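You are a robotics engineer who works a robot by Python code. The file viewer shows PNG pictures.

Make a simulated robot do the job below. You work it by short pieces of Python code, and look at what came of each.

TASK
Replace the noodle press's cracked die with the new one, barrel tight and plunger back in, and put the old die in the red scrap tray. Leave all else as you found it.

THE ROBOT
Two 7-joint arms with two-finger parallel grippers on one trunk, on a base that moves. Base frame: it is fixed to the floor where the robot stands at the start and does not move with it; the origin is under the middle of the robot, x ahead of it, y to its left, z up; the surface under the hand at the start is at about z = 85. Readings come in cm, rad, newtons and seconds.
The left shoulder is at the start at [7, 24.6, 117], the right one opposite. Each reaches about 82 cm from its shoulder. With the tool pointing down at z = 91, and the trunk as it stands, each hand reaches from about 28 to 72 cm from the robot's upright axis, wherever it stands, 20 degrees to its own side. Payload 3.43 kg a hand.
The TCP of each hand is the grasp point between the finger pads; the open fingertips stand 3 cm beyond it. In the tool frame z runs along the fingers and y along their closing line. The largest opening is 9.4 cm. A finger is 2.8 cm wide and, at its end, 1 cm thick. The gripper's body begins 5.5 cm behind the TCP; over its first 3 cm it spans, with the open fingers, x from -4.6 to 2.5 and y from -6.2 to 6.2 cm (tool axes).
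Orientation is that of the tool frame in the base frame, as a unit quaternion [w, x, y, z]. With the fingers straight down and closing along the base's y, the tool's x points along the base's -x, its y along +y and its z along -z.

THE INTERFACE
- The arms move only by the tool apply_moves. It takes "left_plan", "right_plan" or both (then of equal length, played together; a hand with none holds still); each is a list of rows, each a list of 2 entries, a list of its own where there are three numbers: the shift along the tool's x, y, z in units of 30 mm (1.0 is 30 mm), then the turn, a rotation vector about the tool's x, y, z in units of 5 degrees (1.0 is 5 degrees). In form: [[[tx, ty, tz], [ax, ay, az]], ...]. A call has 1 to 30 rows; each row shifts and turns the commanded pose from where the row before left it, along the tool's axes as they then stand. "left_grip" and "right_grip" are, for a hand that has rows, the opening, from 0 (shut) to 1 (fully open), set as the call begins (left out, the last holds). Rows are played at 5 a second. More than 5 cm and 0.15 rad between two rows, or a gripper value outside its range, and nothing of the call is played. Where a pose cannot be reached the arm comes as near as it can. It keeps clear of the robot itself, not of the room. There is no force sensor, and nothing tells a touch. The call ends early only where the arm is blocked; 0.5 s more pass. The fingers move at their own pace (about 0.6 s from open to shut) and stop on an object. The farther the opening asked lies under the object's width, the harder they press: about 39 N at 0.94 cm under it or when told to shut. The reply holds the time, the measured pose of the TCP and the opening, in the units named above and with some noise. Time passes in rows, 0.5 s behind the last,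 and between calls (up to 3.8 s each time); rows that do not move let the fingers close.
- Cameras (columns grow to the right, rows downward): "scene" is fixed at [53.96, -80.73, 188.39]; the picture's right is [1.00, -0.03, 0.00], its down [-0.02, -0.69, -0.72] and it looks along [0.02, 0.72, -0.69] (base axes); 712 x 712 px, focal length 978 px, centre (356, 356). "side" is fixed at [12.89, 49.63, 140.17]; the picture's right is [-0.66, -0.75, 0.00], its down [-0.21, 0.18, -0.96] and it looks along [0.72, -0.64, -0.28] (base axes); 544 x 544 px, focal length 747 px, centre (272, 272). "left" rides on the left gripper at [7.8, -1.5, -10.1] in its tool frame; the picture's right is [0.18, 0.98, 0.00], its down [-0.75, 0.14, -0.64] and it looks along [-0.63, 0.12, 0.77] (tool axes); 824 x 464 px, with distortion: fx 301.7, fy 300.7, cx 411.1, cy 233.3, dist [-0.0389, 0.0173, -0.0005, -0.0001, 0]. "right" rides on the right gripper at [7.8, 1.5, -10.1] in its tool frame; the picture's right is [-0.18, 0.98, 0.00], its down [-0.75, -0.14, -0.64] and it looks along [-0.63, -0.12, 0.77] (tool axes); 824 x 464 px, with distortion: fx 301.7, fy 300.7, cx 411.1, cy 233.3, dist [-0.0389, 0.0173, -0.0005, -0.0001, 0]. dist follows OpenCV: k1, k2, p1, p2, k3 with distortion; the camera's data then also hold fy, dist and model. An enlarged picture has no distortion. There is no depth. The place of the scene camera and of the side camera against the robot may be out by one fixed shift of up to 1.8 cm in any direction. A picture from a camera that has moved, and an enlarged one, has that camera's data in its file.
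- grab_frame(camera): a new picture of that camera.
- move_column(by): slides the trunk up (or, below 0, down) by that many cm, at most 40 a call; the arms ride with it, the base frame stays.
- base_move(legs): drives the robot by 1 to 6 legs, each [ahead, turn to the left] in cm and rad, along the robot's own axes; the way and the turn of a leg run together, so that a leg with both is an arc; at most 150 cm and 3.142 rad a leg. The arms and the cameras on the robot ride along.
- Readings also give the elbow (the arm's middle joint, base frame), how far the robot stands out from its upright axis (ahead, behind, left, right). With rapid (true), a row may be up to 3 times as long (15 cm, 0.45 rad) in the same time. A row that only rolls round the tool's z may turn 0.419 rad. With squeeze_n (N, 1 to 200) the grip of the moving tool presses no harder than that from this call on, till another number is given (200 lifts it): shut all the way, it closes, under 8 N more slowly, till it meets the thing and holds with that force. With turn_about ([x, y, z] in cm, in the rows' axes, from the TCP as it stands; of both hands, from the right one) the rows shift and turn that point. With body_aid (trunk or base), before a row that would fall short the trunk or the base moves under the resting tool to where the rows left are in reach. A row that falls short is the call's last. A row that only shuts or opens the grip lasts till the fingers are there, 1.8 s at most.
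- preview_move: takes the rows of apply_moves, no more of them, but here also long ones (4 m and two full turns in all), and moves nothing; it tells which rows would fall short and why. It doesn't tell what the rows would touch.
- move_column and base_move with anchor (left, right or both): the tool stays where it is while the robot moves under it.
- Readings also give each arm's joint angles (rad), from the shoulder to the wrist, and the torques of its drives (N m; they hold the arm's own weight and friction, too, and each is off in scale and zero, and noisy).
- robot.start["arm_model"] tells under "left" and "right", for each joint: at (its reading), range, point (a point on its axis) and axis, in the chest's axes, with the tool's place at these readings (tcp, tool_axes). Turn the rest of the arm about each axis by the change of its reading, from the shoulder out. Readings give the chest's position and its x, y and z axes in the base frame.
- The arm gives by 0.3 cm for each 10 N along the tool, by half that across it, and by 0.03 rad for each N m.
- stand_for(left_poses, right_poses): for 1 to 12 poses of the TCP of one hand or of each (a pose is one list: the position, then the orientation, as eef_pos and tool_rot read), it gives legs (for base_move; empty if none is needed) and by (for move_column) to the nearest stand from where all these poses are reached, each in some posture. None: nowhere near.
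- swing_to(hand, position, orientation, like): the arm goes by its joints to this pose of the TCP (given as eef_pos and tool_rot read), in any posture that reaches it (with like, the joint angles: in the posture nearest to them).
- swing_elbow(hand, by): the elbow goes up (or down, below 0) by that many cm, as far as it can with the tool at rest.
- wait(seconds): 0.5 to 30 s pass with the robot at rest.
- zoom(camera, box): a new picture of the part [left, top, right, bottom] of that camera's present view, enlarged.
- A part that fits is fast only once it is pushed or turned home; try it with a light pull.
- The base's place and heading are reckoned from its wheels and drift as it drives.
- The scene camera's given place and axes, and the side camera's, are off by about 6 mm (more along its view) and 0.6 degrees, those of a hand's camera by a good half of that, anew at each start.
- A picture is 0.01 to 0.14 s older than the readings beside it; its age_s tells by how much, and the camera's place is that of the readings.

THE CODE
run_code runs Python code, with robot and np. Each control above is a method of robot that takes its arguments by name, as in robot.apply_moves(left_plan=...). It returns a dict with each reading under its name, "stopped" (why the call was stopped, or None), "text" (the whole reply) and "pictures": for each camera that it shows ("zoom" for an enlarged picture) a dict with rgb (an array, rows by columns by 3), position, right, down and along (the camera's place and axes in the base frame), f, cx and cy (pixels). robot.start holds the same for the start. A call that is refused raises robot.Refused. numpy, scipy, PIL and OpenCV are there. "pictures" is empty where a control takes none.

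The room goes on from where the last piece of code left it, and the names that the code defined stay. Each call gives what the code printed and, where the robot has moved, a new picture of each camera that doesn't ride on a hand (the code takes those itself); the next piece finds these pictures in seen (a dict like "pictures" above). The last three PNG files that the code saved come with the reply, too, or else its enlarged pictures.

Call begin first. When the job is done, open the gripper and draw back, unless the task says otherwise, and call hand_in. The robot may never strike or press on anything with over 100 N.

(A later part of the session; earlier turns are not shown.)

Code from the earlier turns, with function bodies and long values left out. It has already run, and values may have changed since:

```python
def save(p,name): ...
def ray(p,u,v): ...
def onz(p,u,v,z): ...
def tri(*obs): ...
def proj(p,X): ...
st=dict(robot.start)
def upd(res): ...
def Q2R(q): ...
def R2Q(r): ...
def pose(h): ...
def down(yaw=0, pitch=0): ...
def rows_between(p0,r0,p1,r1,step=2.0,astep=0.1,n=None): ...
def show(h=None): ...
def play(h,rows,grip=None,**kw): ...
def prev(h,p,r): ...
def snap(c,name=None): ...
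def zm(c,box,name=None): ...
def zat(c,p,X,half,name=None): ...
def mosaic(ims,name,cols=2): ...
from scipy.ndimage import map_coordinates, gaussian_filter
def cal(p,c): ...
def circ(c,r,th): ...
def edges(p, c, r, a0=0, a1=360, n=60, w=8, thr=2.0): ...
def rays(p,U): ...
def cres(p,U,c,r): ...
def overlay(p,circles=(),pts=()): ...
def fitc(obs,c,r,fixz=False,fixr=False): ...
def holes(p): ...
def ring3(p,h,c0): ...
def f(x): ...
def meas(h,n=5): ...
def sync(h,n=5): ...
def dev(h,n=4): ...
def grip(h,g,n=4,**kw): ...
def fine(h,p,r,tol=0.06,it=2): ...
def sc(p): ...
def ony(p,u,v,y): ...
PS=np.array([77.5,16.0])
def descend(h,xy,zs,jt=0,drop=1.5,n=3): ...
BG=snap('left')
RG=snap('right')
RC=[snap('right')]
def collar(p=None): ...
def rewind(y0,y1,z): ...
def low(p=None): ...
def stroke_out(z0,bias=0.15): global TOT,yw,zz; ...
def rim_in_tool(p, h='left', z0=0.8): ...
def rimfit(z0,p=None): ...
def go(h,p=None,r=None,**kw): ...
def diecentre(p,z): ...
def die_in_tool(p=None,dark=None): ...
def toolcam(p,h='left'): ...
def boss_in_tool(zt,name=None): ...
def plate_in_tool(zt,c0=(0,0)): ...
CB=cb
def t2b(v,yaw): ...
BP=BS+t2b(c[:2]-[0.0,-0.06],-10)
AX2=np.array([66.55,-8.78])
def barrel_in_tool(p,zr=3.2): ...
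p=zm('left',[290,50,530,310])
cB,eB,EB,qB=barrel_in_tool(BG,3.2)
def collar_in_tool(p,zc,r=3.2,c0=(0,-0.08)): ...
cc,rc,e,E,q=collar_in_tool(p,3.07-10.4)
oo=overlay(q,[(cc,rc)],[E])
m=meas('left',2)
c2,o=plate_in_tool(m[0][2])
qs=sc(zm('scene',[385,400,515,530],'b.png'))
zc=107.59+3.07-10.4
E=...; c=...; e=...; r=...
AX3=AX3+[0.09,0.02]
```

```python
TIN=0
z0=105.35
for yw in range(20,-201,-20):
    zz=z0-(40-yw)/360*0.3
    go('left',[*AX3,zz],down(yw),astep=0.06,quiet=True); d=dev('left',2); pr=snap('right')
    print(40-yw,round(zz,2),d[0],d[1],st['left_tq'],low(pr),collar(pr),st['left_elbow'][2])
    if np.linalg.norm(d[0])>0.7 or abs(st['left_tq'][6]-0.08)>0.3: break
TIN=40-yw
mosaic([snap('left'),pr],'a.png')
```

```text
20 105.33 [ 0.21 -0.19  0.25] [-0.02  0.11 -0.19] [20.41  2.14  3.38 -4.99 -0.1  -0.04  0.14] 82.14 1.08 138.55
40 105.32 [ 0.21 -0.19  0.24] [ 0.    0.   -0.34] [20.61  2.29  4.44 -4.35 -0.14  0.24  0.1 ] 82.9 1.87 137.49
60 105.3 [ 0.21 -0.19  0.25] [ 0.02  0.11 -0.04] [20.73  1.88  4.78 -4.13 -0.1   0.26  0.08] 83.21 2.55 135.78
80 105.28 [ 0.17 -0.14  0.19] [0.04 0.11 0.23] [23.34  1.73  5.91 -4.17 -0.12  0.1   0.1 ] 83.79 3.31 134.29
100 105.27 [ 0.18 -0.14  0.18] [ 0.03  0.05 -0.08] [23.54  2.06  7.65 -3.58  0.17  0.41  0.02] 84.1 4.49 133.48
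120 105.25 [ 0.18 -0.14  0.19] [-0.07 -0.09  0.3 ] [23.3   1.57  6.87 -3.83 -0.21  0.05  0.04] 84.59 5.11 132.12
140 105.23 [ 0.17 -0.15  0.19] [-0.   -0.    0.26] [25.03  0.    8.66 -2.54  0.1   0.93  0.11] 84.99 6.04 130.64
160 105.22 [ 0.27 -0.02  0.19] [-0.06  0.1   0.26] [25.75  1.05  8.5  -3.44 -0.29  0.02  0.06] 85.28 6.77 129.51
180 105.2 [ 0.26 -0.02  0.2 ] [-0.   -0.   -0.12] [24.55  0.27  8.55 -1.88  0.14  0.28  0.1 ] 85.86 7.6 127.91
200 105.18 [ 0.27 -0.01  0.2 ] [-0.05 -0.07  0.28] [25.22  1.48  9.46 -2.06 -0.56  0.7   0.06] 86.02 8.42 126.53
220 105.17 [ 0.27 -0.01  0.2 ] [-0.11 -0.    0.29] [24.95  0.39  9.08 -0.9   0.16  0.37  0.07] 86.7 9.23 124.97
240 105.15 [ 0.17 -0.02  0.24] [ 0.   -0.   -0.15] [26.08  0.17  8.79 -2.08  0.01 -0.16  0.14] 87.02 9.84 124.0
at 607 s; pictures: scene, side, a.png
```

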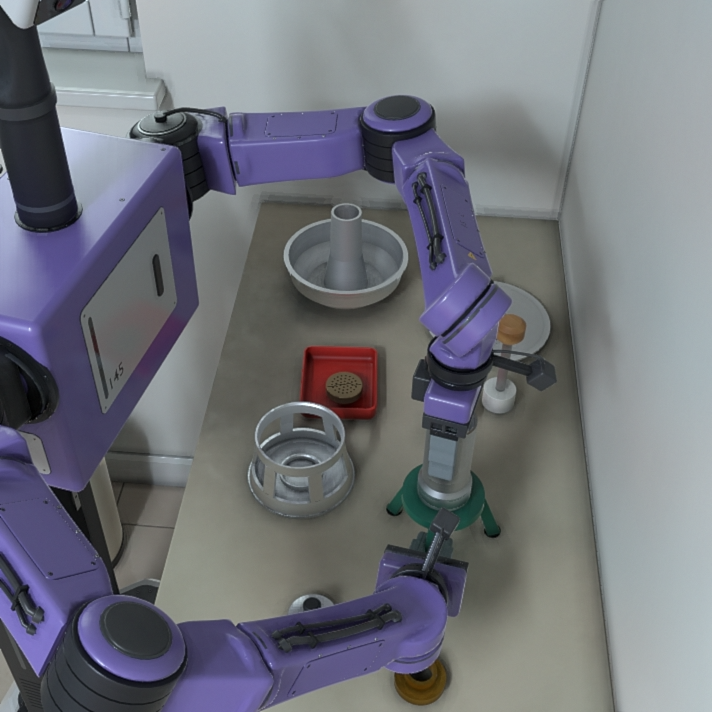

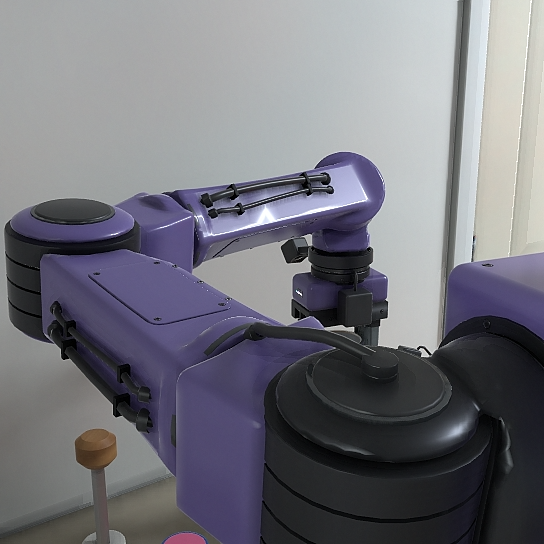

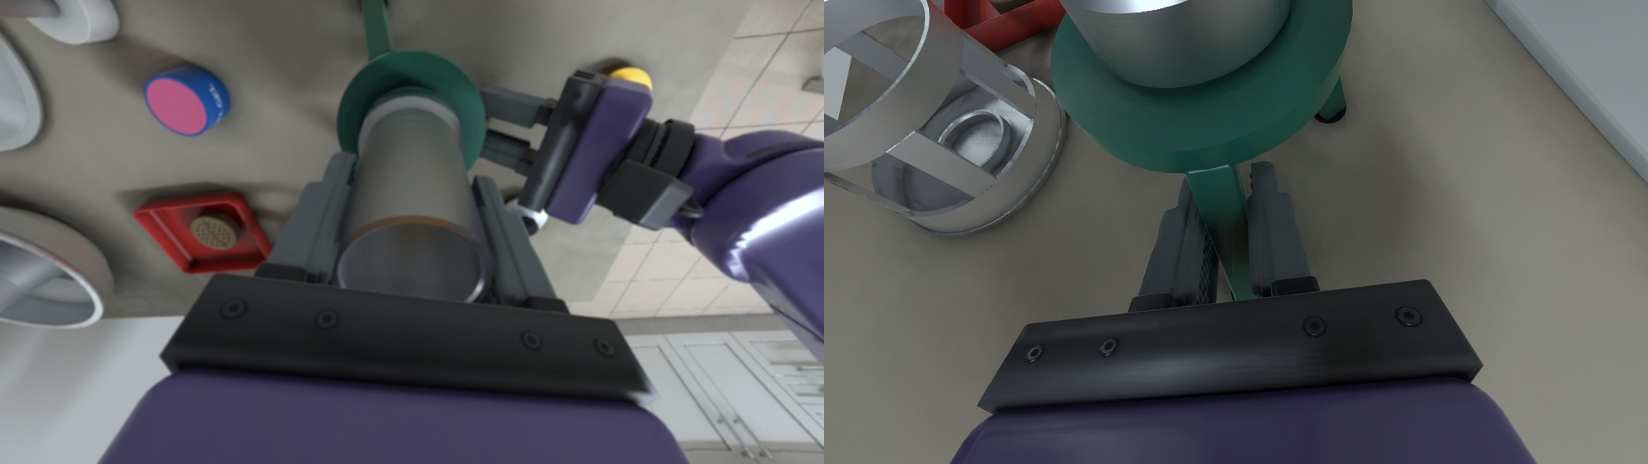

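```python
def stroke_in(z0,stepdeg=20,tmax=0.22):
    global TIN,zz,yw
    grip('left',0.8,4)
    go('left',None,down((yw+40)/2),astep=0.14,quiet=True); go('left',None,down(40),astep=0.14,quiet=True)
    go('left',[*AX3,z0],quiet=True)
    d=dev('left',2); t0=st['left_tq'].copy()
    w=grip('left',0,6,squeeze_n=200); print('regrip',w,d,t0,dev('left',2),st['left_tq'])
    hit=False
    for yw in range(40-stepdeg,-201,-stepdeg):
        zz=z0-(40-yw)/360*0.3-0.03
        go('left',[*AX3,zz],down(yw),astep=0.06,quiet=True); d=dev('left',2); pr=snap('right')
        print(TIN+40-yw,round(zz,2),d[0],d[1],st['left_tq'],low(pr),collar(pr))
        if np.linalg.norm(d[0])>0.7 or abs(st['left_tq'][6]-0.08)>tmax: hit=True;break
    TIN+=40-yw
    return hit
stroke_in(105.1,40)
mosaic([snap('left'),snap('right')],'a.png')
```

```text
regrip 5.54 (array([ 0.11, -0.04,  0.23]), array([-0.07, -0.15, -0.01])) [19.78  3.25  3.22 -5.37  0.    0.12  0.02] (array([ 0.14, -0.07,  0.23]), array([ 0.04, -0.11, -0.01])) [18.79  2.76  3.31 -4.41  0.29  0.23  0.04]
280 105.04 [ 0.24 -0.01  0.22] [-0.11 -0.23  0.23] [18.04  1.89  3.6  -3.17  0.27 -0.41  0.05] 87.99 11.75
320 105.0 [ 0.23 -0.04  0.23] [-0.12 -0.32  0.23] [18.58  0.73  5.   -2.81  0.31  0.17  0.07] 88.91 13.57
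360 104.97 [ 0.18 -0.1   0.33] [-0.16 -0.01  0.3 ] [20.8   0.84  5.61 -2.41  0.3  -0.31  0.04] 89.64 14.84
400 104.94 [ 0.15 -0.1   0.33] [-0.16  0.04  0.16] [23.69  1.16  7.43 -3.44 -0.23  0.03  0.07] 90.63 16.61
440 104.9 [ 0.19 -0.05  0.3 ] [-0.03  0.17  0.51] [23.18 -0.7   7.6  -1.41  0.19  0.18  0.07] 91.59 18.22
480 104.87 [ 0.2  -0.03  0.3 ] [0.17 0.32 0.3 ] [24.28 -0.34  8.46 -1.73 -0.22  0.7   0.05] 92.33 19.73
at 642 s; pictures: scene, side, a.png
```

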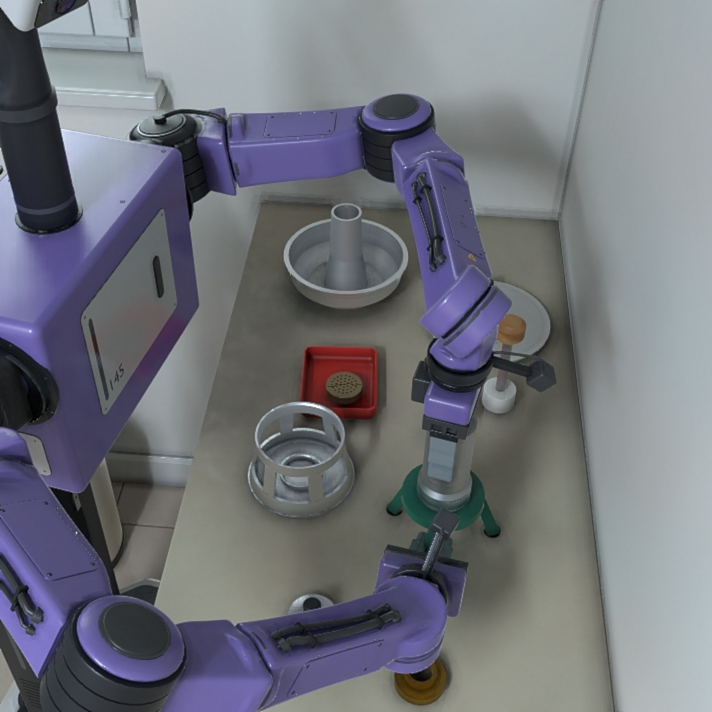

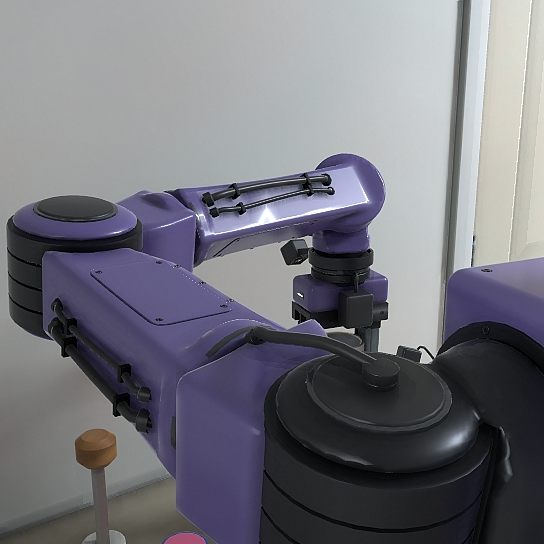

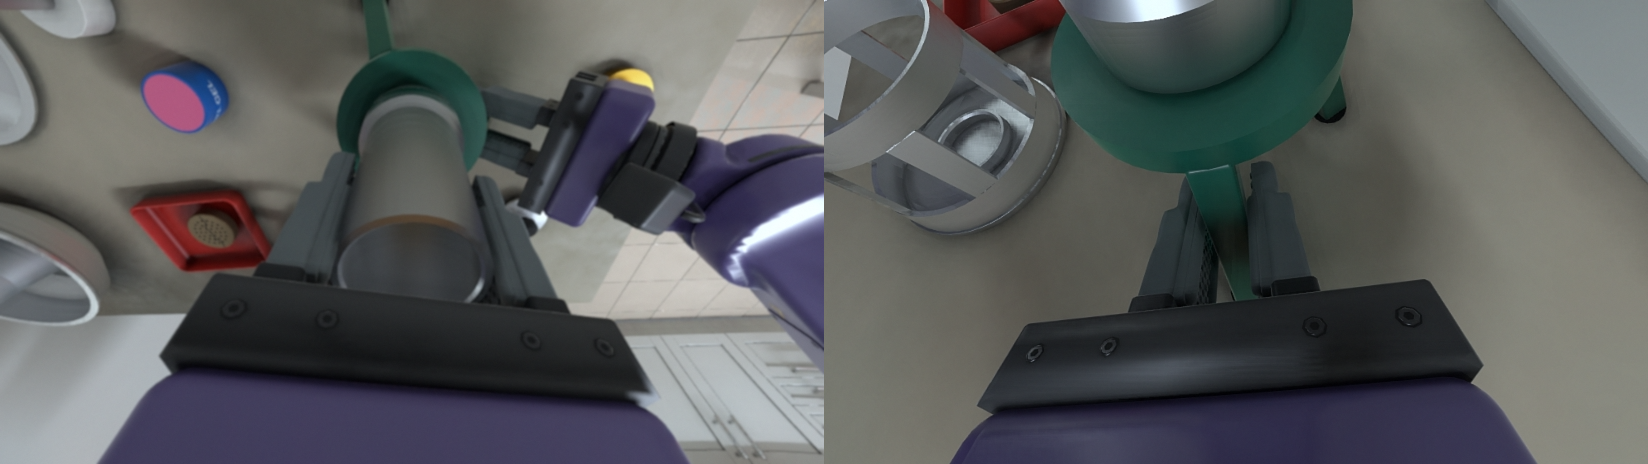

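```python
print(stroke_in(104.85,15,0.17))
mosaic([snap('left'),snap('right')],'a.png')
```

```text
regrip 5.58 (array([ 0.14, -0.12,  0.37]), array([-0.14, -0.29,  0.24])) [19.77  3.5   2.77 -5.54 -0.04  0.09  0.03] (array([ 0.17, -0.16,  0.36]), array([-0.24, -0.33,  0.5 ])) [19.12  3.22  2.51 -4.54  0.1  -0.48  0.11]
495 104.81 [ 0.16 -0.15  0.39] [ 0.05 -0.22  0.29] [19.98  3.02  3.5  -5.32 -0.12  0.33  0.04] 92.75 20.43
510 104.79 [ 0.16 -0.14  0.4 ] [ 0.12 -0.1   0.44] [20.3   2.49  4.   -5.2  -0.01  0.26  0.08] 93.03 21.01
525 104.78 [ 0.16 -0.12  0.4 ] [0.   0.   0.47] [20.48  2.13  4.28 -5.37  0.12 -0.31  0.11] 93.23 21.65
540 104.77 [ 0.15 -0.13  0.38] [-0.07 -0.05  0.48] [21.29  1.89  4.7  -4.63 -0.16  0.07  0.1 ] 93.69 22.22
555 104.76 [ 0.16 -0.12  0.38] [0.   0.   0.45] [21.25  1.81  5.46 -4.32  0.06 -0.15  0.05] 93.98 22.79
570 104.74 [ 0.16 -0.1   0.39] [-0.1   0.05  0.61] [21.18  1.58  5.6  -3.94 -0.2   0.38  0.03] 94.14 23.39
585 104.73 [ 0.18 -0.1   0.39] [-0.16 -0.04  0.58] [21.82  1.03  6.63 -4.05 -0.18  1.08  0.06] 94.75 24.06
600 104.72 [ 0.19 -0.09  0.38] [-0.07 -0.09  0.62] [22.36  0.17  6.62 -3.41 -0.12  0.74  0.14] 95.0 24.79
615 104.71 [0.33 0.04 0.39] [-0.08 -0.08  0.54] [21.98  0.21  7.32 -3.87 -0.01  0.7   0.1 ] 95.57 25.57
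630 104.69 [0.34 0.03 0.4 ] [-0.16  0.03  0.62] [23.14 -0.19  8.32 -2.5   0.3   0.76  0.05] 95.92 26.05
645 104.68 [0.34 0.02 0.4 ] [-0.   -0.    0.44] [22.98 -0.72  8.28 -1.91  0.46  0.71  0.1 ] 96.15 26.54
660 104.67 [0.35 0.01 0.4 ] [-0.02  0.05  0.6 ] [22.8  -0.59  8.56 -1.52 -0.17  1.71  0.03] 96.55 26.99
675 104.66 [ 0.36 -0.    0.4 ] [-0.   -0.    0.65] [23.36 -0.13  7.74 -1.09  0.24  0.48  0.15] 96.87 27.69
690 104.64 [ 0.37 -0.01  0.41] [-0.23 -0.02  0.67] [23.93  0.77  7.97 -2.22  0.03 -0.03  0.11] 97.06 28.15
705 104.63 [ 0.38 -0.08  0.46] [-0.11  0.    0.41] [26.15  0.88  9.03 -2.42 -0.26 -0.07  0.06] 97.25 28.75
720 104.62 [ 0.37 -0.1   0.46] [-0.09  0.13  0.55] [26.69  0.78  9.07 -2.29 -0.3  -0.3   0.1 ] 97.54 29.29
False
at 693 s; pictures: scene, side, a.png
```

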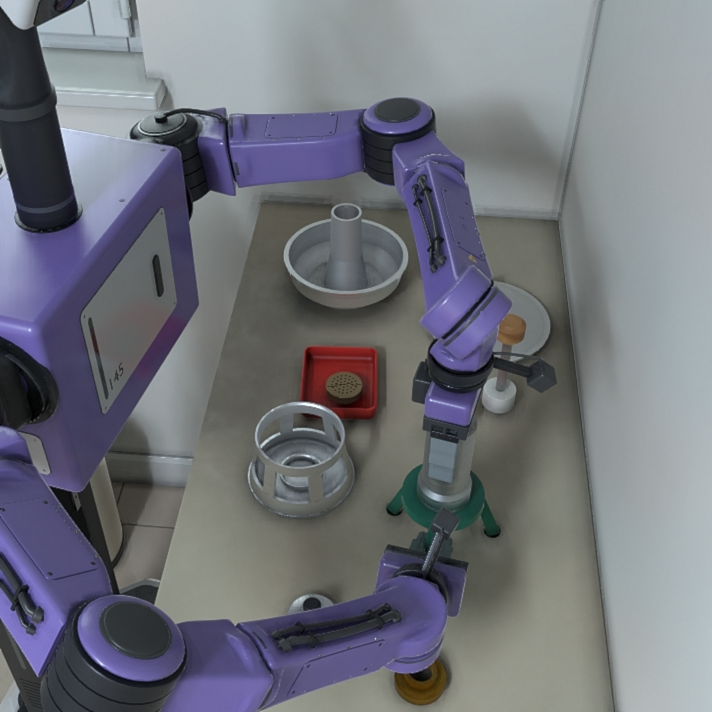

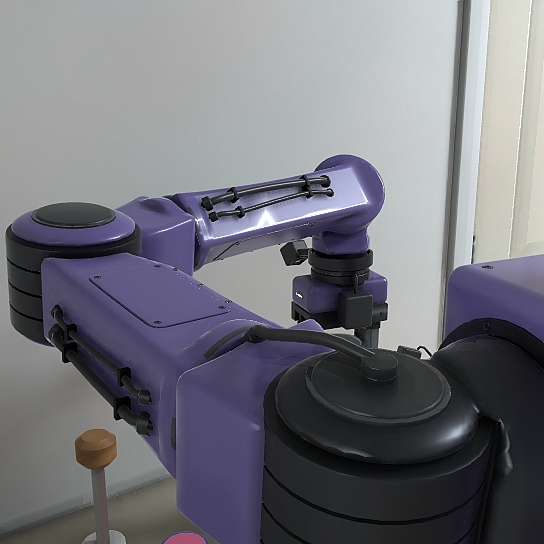

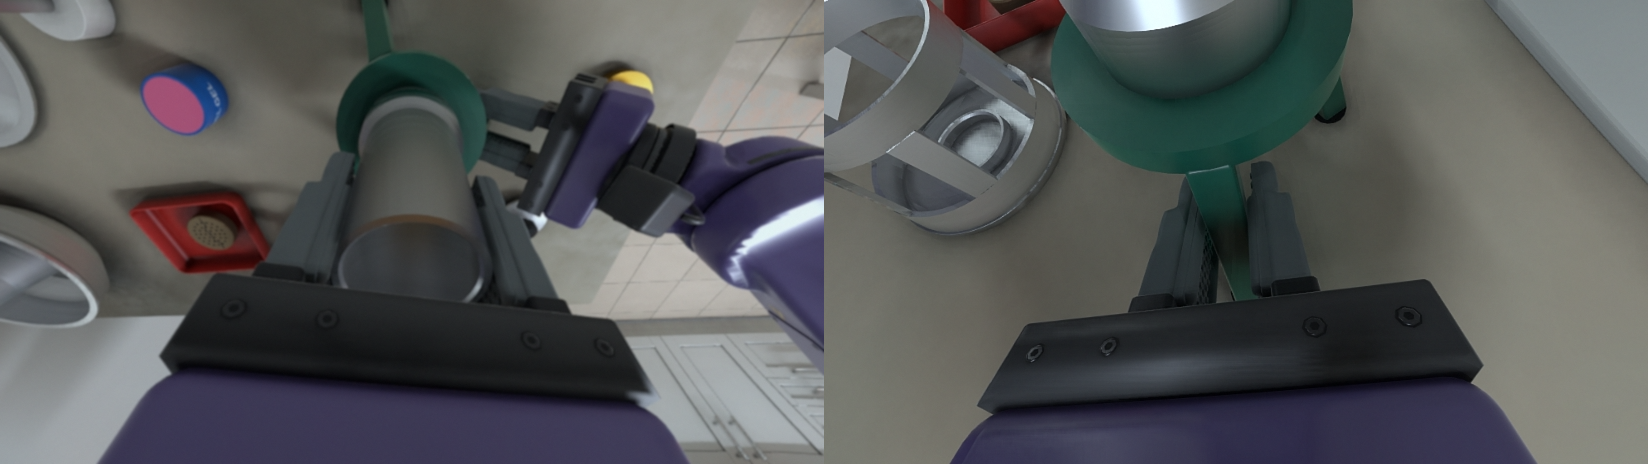

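```python
grip('left',0.8,4)
go('left',None,down(-100),astep=0.14,quiet=True); go('left',None,down(0),astep=0.14,quiet=True)
fine('left',[*AX2,104.8],down(0),it=1); print(st['left_tq'])
print(grip('left',0,6,squeeze_n=200),dev('left',2),st['left_tq'])
yw=0
while yw>-110:
    yw-=3
    go('left',[*AX2,104.8+yw/360*0.3],down(yw),astep=0.03,quiet=True); d=dev('left',2); pr=snap('right')
    print(TIN-yw,d[0],d[1],st['left_tq'],low(pr),collar(pr),st['right_joint torques'][4:])
    if st['left_tq'][6]-0.08<-0.6: break
mosaic([snap('left'),snap('right')],'a.png')
```

```text
fine left (array([-0.07,  0.03, -0.18]), array([-0.11,  0.34,  0.23]))
[21.06  2.47  4.39 -4.79  0.02  0.1   0.08]
5.57 (array([ 0.09,  0.07, -0.07]), array([-0.  ,  0.11,  0.23])) [20.8   2.6   4.12 -4.98 -0.21  0.66  0.1 ]
723 [ 0.08  0.07 -0.08] [0.   0.11 0.02] [19.46  1.83  4.99 -3.67  0.32  0.51  0.11] 97.53 29.31 [0.19, 0.08, 0.2]
726 [ 0.08  0.07 -0.08] [0.   0.   0.16] [19.84  1.52  4.81 -3.8   0.29  0.36  0.1 ] 97.62 29.67 [0.2, 0.25, 0.15]
729 [ 0.08  0.07 -0.07] [0.01 0.11 0.11] [20.16  2.05  4.58 -4.57 -0.09  0.27  0.05] 97.43 29.55 [0.36, -0.06, 0.25]
732 [ 0.08  0.07 -0.07] [-0.11  0.01  0.29] [20.05  0.79  5.64 -4.04  0.29  0.79  0.1 ] 97.77 29.88 [0.28, 0.11, 0.28]
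735 [ 0.08  0.07 -0.07] [-0.1   0.13  0.18] [20.89  1.98  4.78 -4.94  0.18 -0.2   0.09] 97.65 29.83 [0.33, -0.01, 0.03]
738 [ 0.08  0.07 -0.07] [-0.12 -0.04  0.28] [20.88  2.33  4.84 -4.53 -0.2   0.4   0.02] 97.75 29.88 [0.4, -0.1, -0.11]
741 [ 0.08  0.07 -0.07] [0.   0.   0.13] [21.07  2.29  4.9  -4.44 -0.18  0.3   0.03] 97.47 30.04 [0.51, -0.24, -0.12]
744 [ 0.08  0.07 -0.07] [0.02 0.11 0.23] [20.88  1.37  5.59 -4.99  0.15  0.53  0.12] 97.76 30.18 [0.25, -0.04, 0.08]
747 [ 0.08  0.07 -0.07] [0.03 0.11 0.04] [21.21  2.06  4.77 -3.98 -0.27  0.38  0.12] 97.53 30.18 [0.37, -0.04, -0.02]
750 [ 0.08  0.07 -0.06] [0.   0.   0.34] [19.91  0.93  5.63 -3.48  0.32  0.17  0.12] 97.71 30.39 [0.35, -0.18, 0.07]
753 [ 0.08  0.08 -0.06] [-0.05 -0.16  0.12] [20.08  1.66  5.61 -2.79  0.05  0.94  0.04] 97.77 30.53 [0.27, 0.14, 0.08]
756 [ 0.08  0.08 -0.06] [-0.04 -0.11  0.36] [19.91  0.73  6.71 -3.73  0.47  0.8   0.04] 97.72 30.67 [0.31, 0.27, -0.15]
759 [ 0.07  0.08 -0.07] [ 0.11 -0.04  1.19] [20.16  0.41  6.14 -2.71  0.17 -0.18 -0.51] 97.64 30.67 [0.39, 0.16, -0.12]
762 [ 0.06  0.07 -0.06] [0.04 0.11 1.45] [20.3   0.42  6.14 -2.35  0.18 -0.46 -0.62] 97.52 30.63 [0.27, 0.32, -0.02]
at 735 s; pictures: scene, side, a.png
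```

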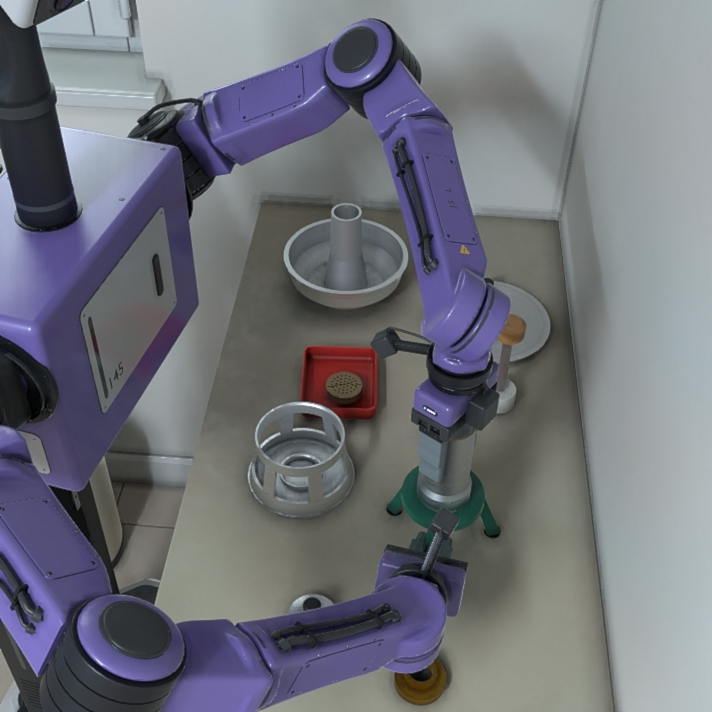

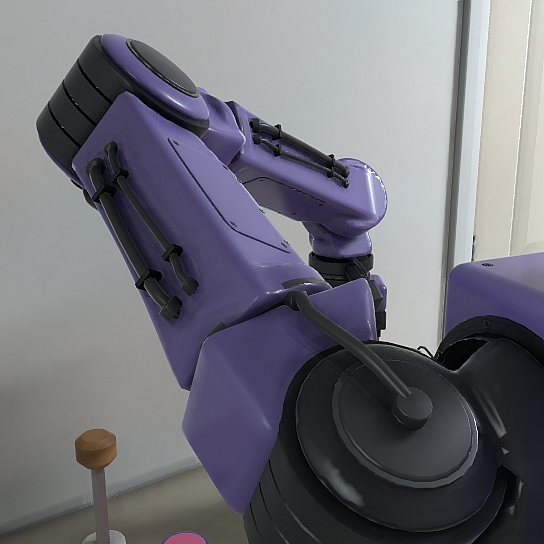

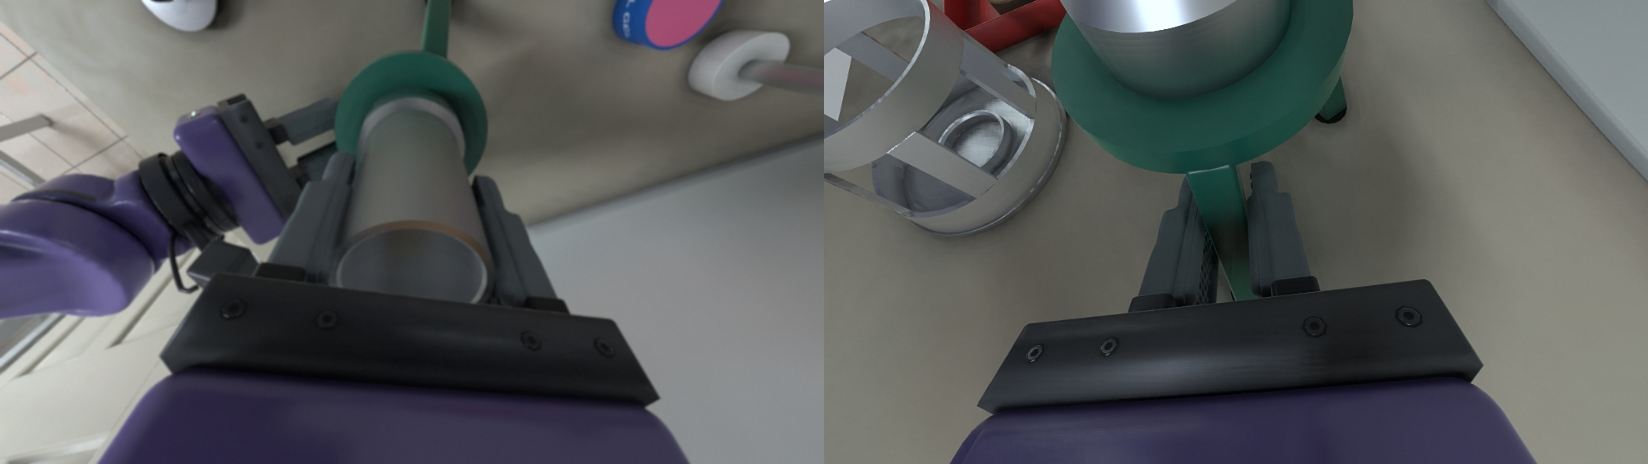

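```python
def edge_row(p,c0,c1,r0,r1,ch=0):
    g=gaussian_filter(p['rgb'].astype(float)[:,c0:c1,ch].mean(1),0.8); dg=np.abs(np.diff(g)); i=dg[r0:r1].argmax()+r0
    return round(float(i+0.5*(dg[i-1]-dg[i+1])/(dg[i-1]-2*dg[i]+dg[i+1])),2)
def refs(p): return collar(p),low(p),edge_row(p,335,355,160,185),edge_row(p,320,345,138,160,1)
print('orig',refs(RG),'loose30',refs(RC[0]),'now',refs(snap('right')))
def fineedge():
    z=zm('right',[290,8,370,53]); return round(edge_row(z,330,390,100,400)/10.3,3)
print(fineedge())
for k in range(5):
    yw-=3
    go('left',[*AX2,104.8+yw/360*0.3],down(yw),astep=0.03,quiet=True); d=dev('left',2); pr=snap('right')
    print(TIN-yw,d[0],d[1],st['left_tq'],st['left_width'],refs(pr),fineedge())
    if st['left_tq'][6]-0.08<-1.3: break
mosaic([snap('left'),snap('right'),BG,RG],'a.png')
```

```text
orig (31.58, 98.7, 173.17, 149.83) loose30 (31.02, 98.91, 173.93, 150.9) now (30.63, 97.6, 172.25, 141.25)
23.168
765 [ 0.05  0.06 -0.06] [0.12 0.14 2.06] [20.26 -0.28  6.33 -2.27  0.16 -0.47 -0.78] 5.51 (30.67, 97.67, 172.25, 151.76) 23.201
768 [ 0.05  0.03 -0.06] [0.   0.   2.46] [20.05 -0.36  6.49 -1.83  0.25 -0.6  -1.  ] 5.55 (30.61, 97.62, 172.15, 149.93) 23.138
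771 [ 0.09 -0.08 -0.08] [0.   0.   2.66] [20.07  0.07  6.12 -1.9   0.11 -1.18 -1.14] 5.54 (30.18, 97.03, 171.77, 138.12) 22.766
774 [ 0.08 -0.09 -0.07] [0.08 0.03 2.56] [20.38 -0.03  6.46 -1.9   0.3  -1.15 -1.02] 5.61 (30.12, 97.08, 171.75, 149.74) 22.713
777 [-0.02 -0.04 -0.08] [-0.08 -0.02  1.69] [20.8  -0.24  6.63 -1.98  0.21 -0.22 -0.74] 5.62 (30.21, 96.93, 171.77, 150.0) 22.806
at 743 s; pictures: scene, side, a.png
```

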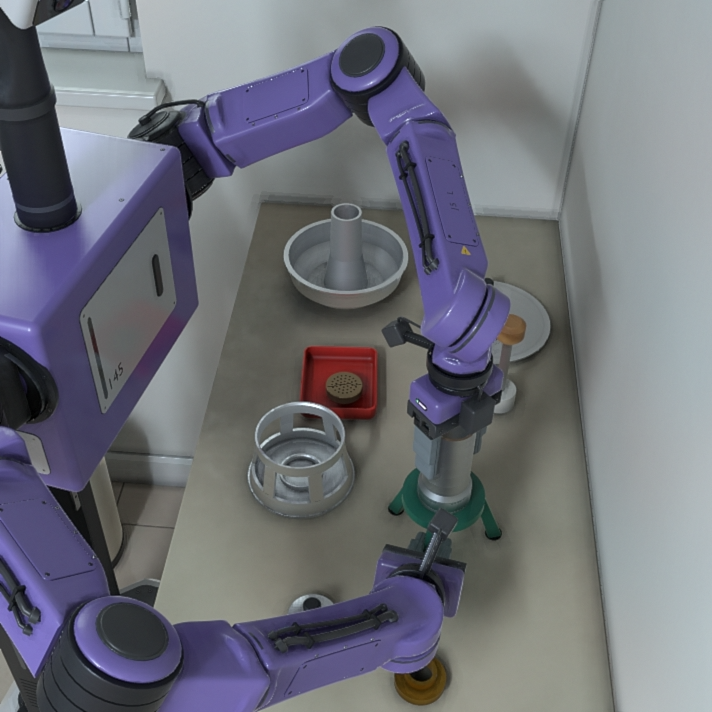

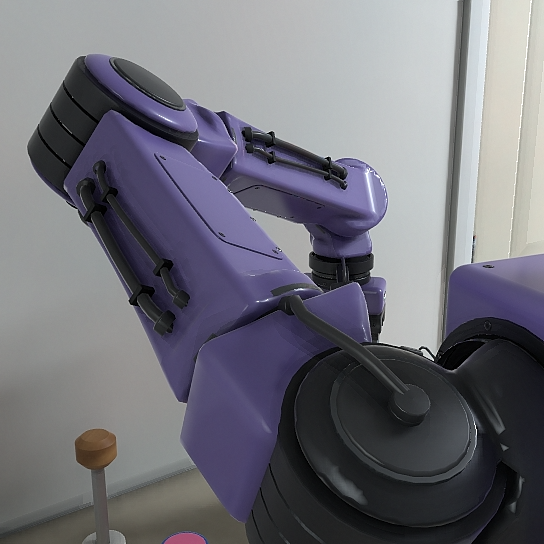

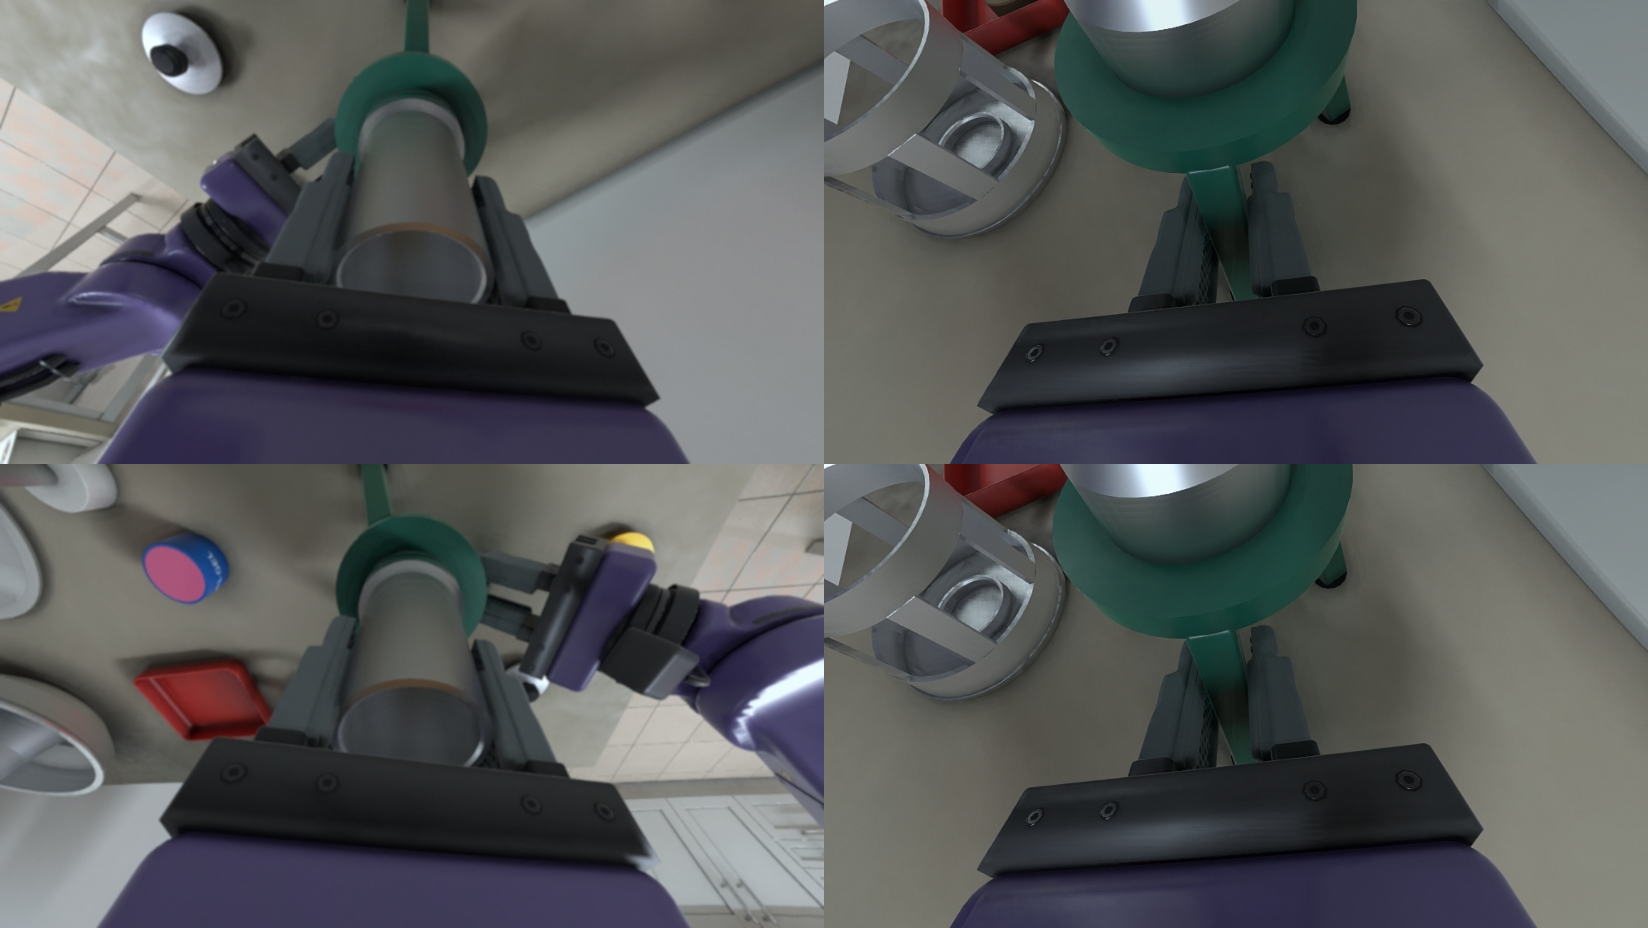

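```python
grip('left',0.8,5)
go('left',[*AX2,114],step=1,quiet=True)
fine('left',[*AX2,114],down(-30),it=1); m=meas('left',2)
p=zm('left',[290,50,530,250]); q=toolcam(p); c=np.array([0.0,-0.06,108.2-m[0][2]]); r=2.78
oo=overlay(q,[(c,r),(c,2.44)])
c2,o=plate_in_tool(m[0][2]); print(m[0],'plate',c2, 'world',m[0][:2]+t2b(c2,-30))
go('left',[*PS,114],down(-10),step=2,grip=0.72)
fine('left',[*PS,106],down(-10),it=1); m2=meas('left',2)
pk=zm('left',[290,50,530,250]); qk=toolcam(pk); ck=np.array([0,-0.06,100.9-m2[0][2]])
mosaic([oo,o,overlay(qk,[(ck,1.38),(ck-[0,0,0.6],2.1),(ck-[0,0,12.6],2.3)]),snap('right')],'a.png'); print(m2[0],st['right_joint torques'],st['right_eef_pos'])
```

```text
fine left (array([-0.15,  0.03,  0.08]), array([-0.14, -0.08,  0.09]))
[ 66.4   -8.75 114.08] plate [  0.18  -0.06 -18.35] world [66.53 -8.89]
fine left (array([ 0.02, -0.07, -0.13]), array([-0.22,  0.13,  0.13]))
[ 77.53  15.93 105.87] [15.93, 0.08, 9.46, -0.14, 0.26, -0.27, -0.27] [65.08, -14.13, 90.44]
at 765 s; pictures: scene, side, a.png
```

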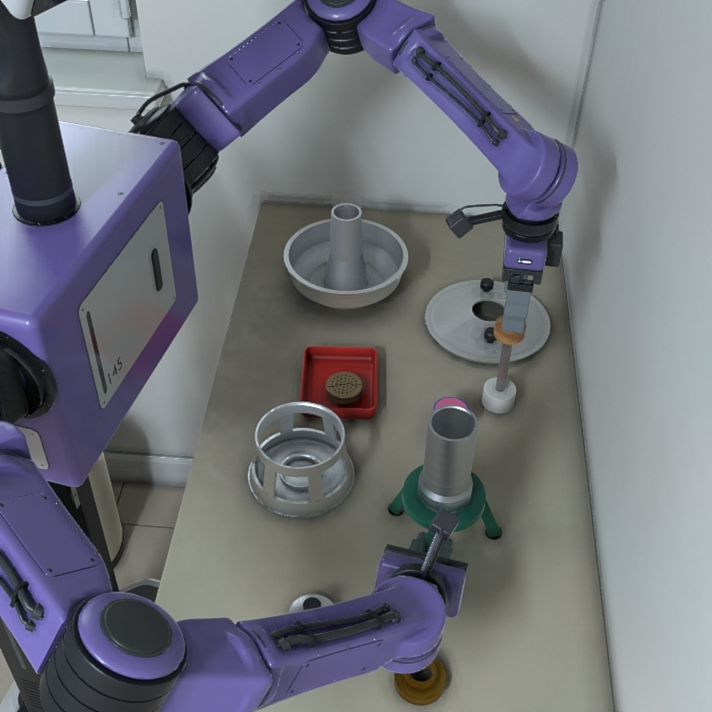

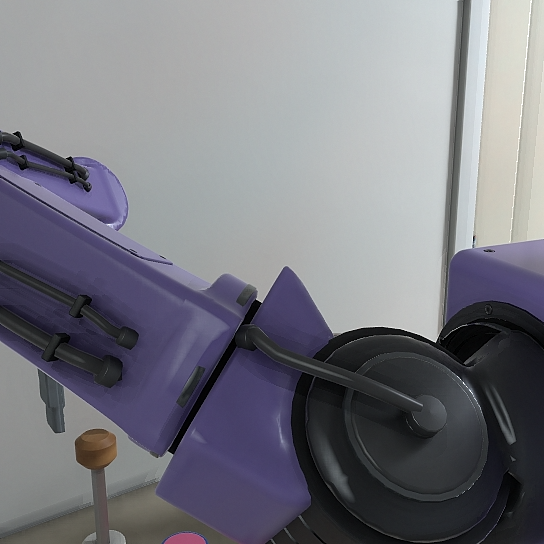

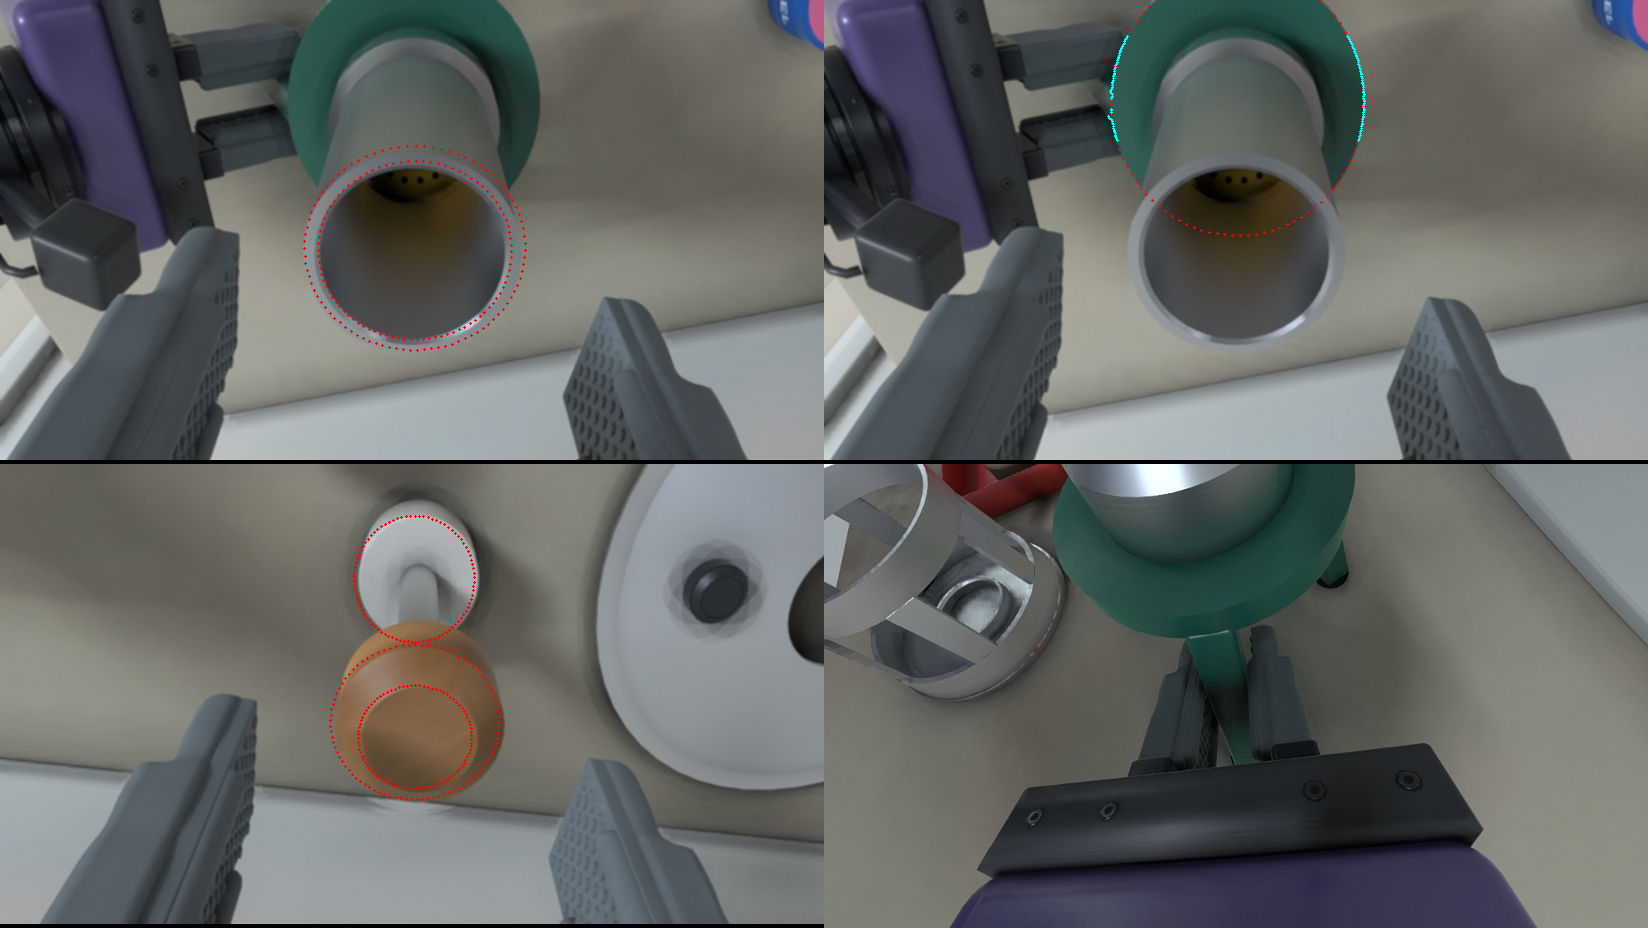

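```python
PP=PS+[0.03,0.1]
go('left',[*PP,99.75],step=0.8); print(dev('left',2))
print(grip('left',0,8,squeeze_n=28),dev('left',2),st['left_tq'])
go('left',[*PP,102],step=0.5)
go('left',[*PP,124.5],step=1.8)
AX4=np.array([66.55,-8.87])
go('left',[*AX4,124.5],down(-30),step=1.5)
fine('left',[*AX4,124.5],down(-30),it=1); m=meas('left',2); print(m[0],st['left_width'],st['left_joint angles'])
p=zm('left',[340,20,480,160]); q=toolcam(p)
cp=np.array([0,-0.06,-11.4]);rp=2.31
for w in (12,5):
    E=edges(q,cp,rp,45,135,w=w);E=np.vstack([E,edges(q,cp,rp,-135,-45,w=w)]); cp,rp,e=fitc([(q,E)],cp,rp,fixz=True)
print('piston',cp,rp,e)
cm=np.array([0,-0.06,108.2-m[0][2]])
save({'rgb':overlay(q,[(cp,rp),(cm,2.78)],[E])},'a.png'); PZ2=sc(zm('scene',[380,270,530,470],'b.png'))
```

```text
(array([ 0.03, -0.03,  0.02]), array([-0.22,  0.13,  0.13]))
4.17 (array([ 0.02, -0.03, -0.01]), array([0.02, 0.23, 0.13])) [19.88 -3.46  5.84 -3.    0.    0.1   0.08]
fine left (array([ 0.22,  0.06, -0.07]), array([ 0.03,  0.11, -0.38]))
[ 66.77  -8.81 124.43] 4.17 [2.443, 0.161, 1.016, 1.309, -0.061, -1.868, 1.248]
piston [ -0.02  -0.13 -11.4 ] 2.2979404941565433 0.014274451767609886
at 787 s; pictures: scene, side, a.png, b.png
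```

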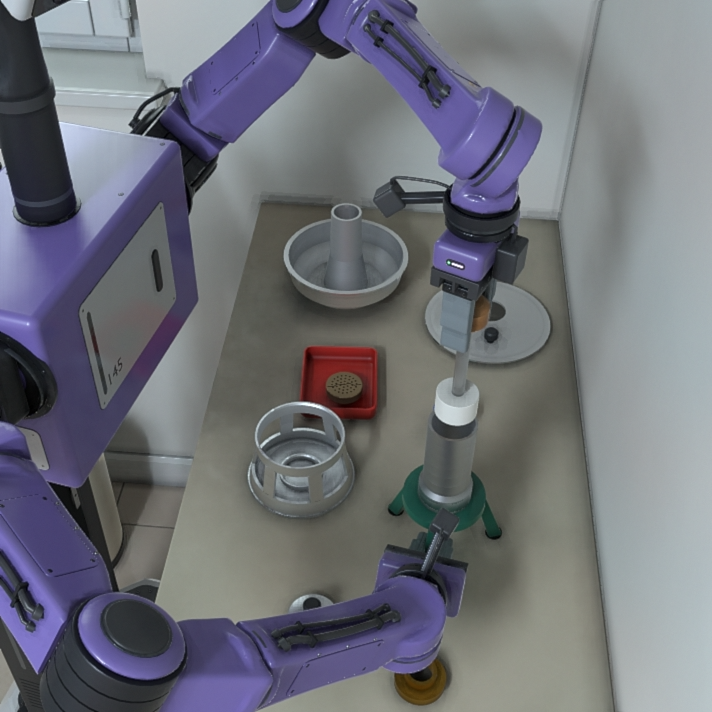

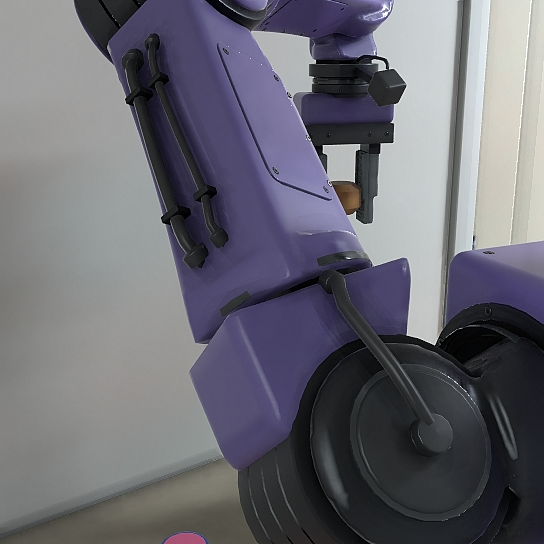

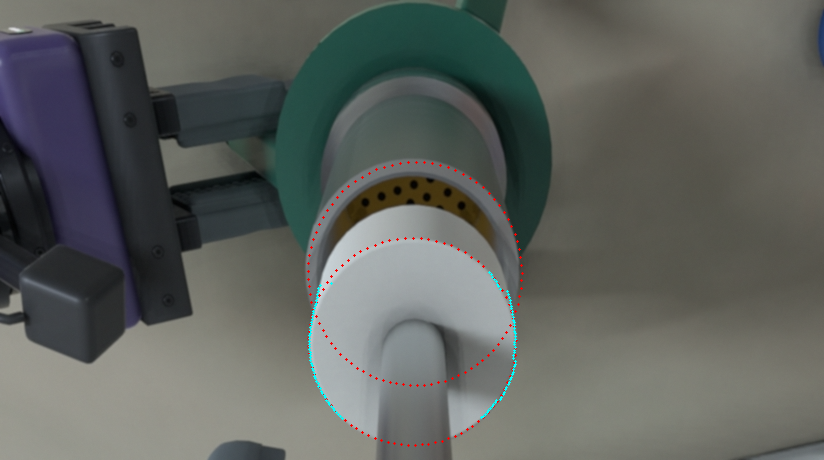

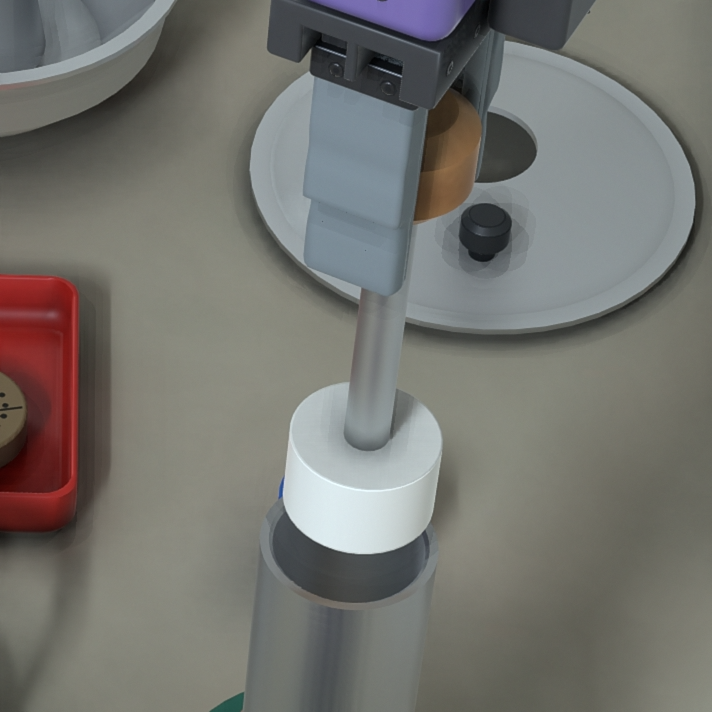

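```python
cm=np.array([-0.08,-0.13,108.2-m[0][2]]);E=edges(q,cm,2.78,-80,80,w=4);cm,rm,e=fitc([(q,E)],cm,2.78,fixz=True);print('mouth',cm,rm,e)
a=onz(PZ2,365.5,435.5,113.03);b=onz(PZ2,348.5,546,108.2);print('scene',a,b,b-a)
AX5=AX4+[-0.12,0.0]
go('left',[*AX5,123.2],step=0.4,quiet=True)
zp=descend('left',AX5,[122.9,122.6,122.3,122.0,121.7,121.2,120.5,119.5],drop=1.0,n=2)
zm('scene',[380,300,530,470],'b.png'); snap('left','a.png')
```

```text
mouth [ -0.06  -0.15 -16.23] 2.7836078471946766 0.002636919143083505
scene [ 66.73  -8.84 113.03] [ 66.54  -8.92 108.2 ] [-0.19 -0.08 -4.83]
122.9 [ 0.23 -0.06  0.03] [ 0.03  0.11 -0.38] [20.89  3.21  4.58 -6.2  -0.02  0.08  0.05]
122.6 [ 0.25 -0.07  0.  ] [ 0.03  0.11 -0.38] [20.95  3.42  4.34 -5.82  0.03  0.12  0.07]
122.3 [0.27 0.05 0.02] [ 0.03  0.11 -0.38] [20.74  2.71  4.48 -5.87 -0.01  0.1   0.07]
122.0 [ 0.35 -0.08 -0.02] [ 0.14  0.08 -0.38] [21.09  2.99  4.53 -5.71  0.06  0.21  0.04]
121.7 [ 0.19 -0.15  0.09] [ 0.11 -0.03 -0.38] [20.63  3.01  4.7  -5.79  0.07  0.28  0.04]
121.2 [ 0.28 -0.09 -0.05] [ 0.11 -0.03 -0.38] [21.21  3.08  4.92 -5.75  0.08  0.28  0.07]
120.5 [ 0.17 -0.1   0.11] [ 0.11 -0.03 -0.38] [21.14  2.97  4.71 -5.88  0.15  0.31  0.12]
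119.5 [0.37 0.07 0.05] [ 0.11 -0.03 -0.38] [20.91  3.09  4.8  -5.88  0.07  0.3   0.09]
at 802 s; pictures: scene, side, b.png, a.png
```

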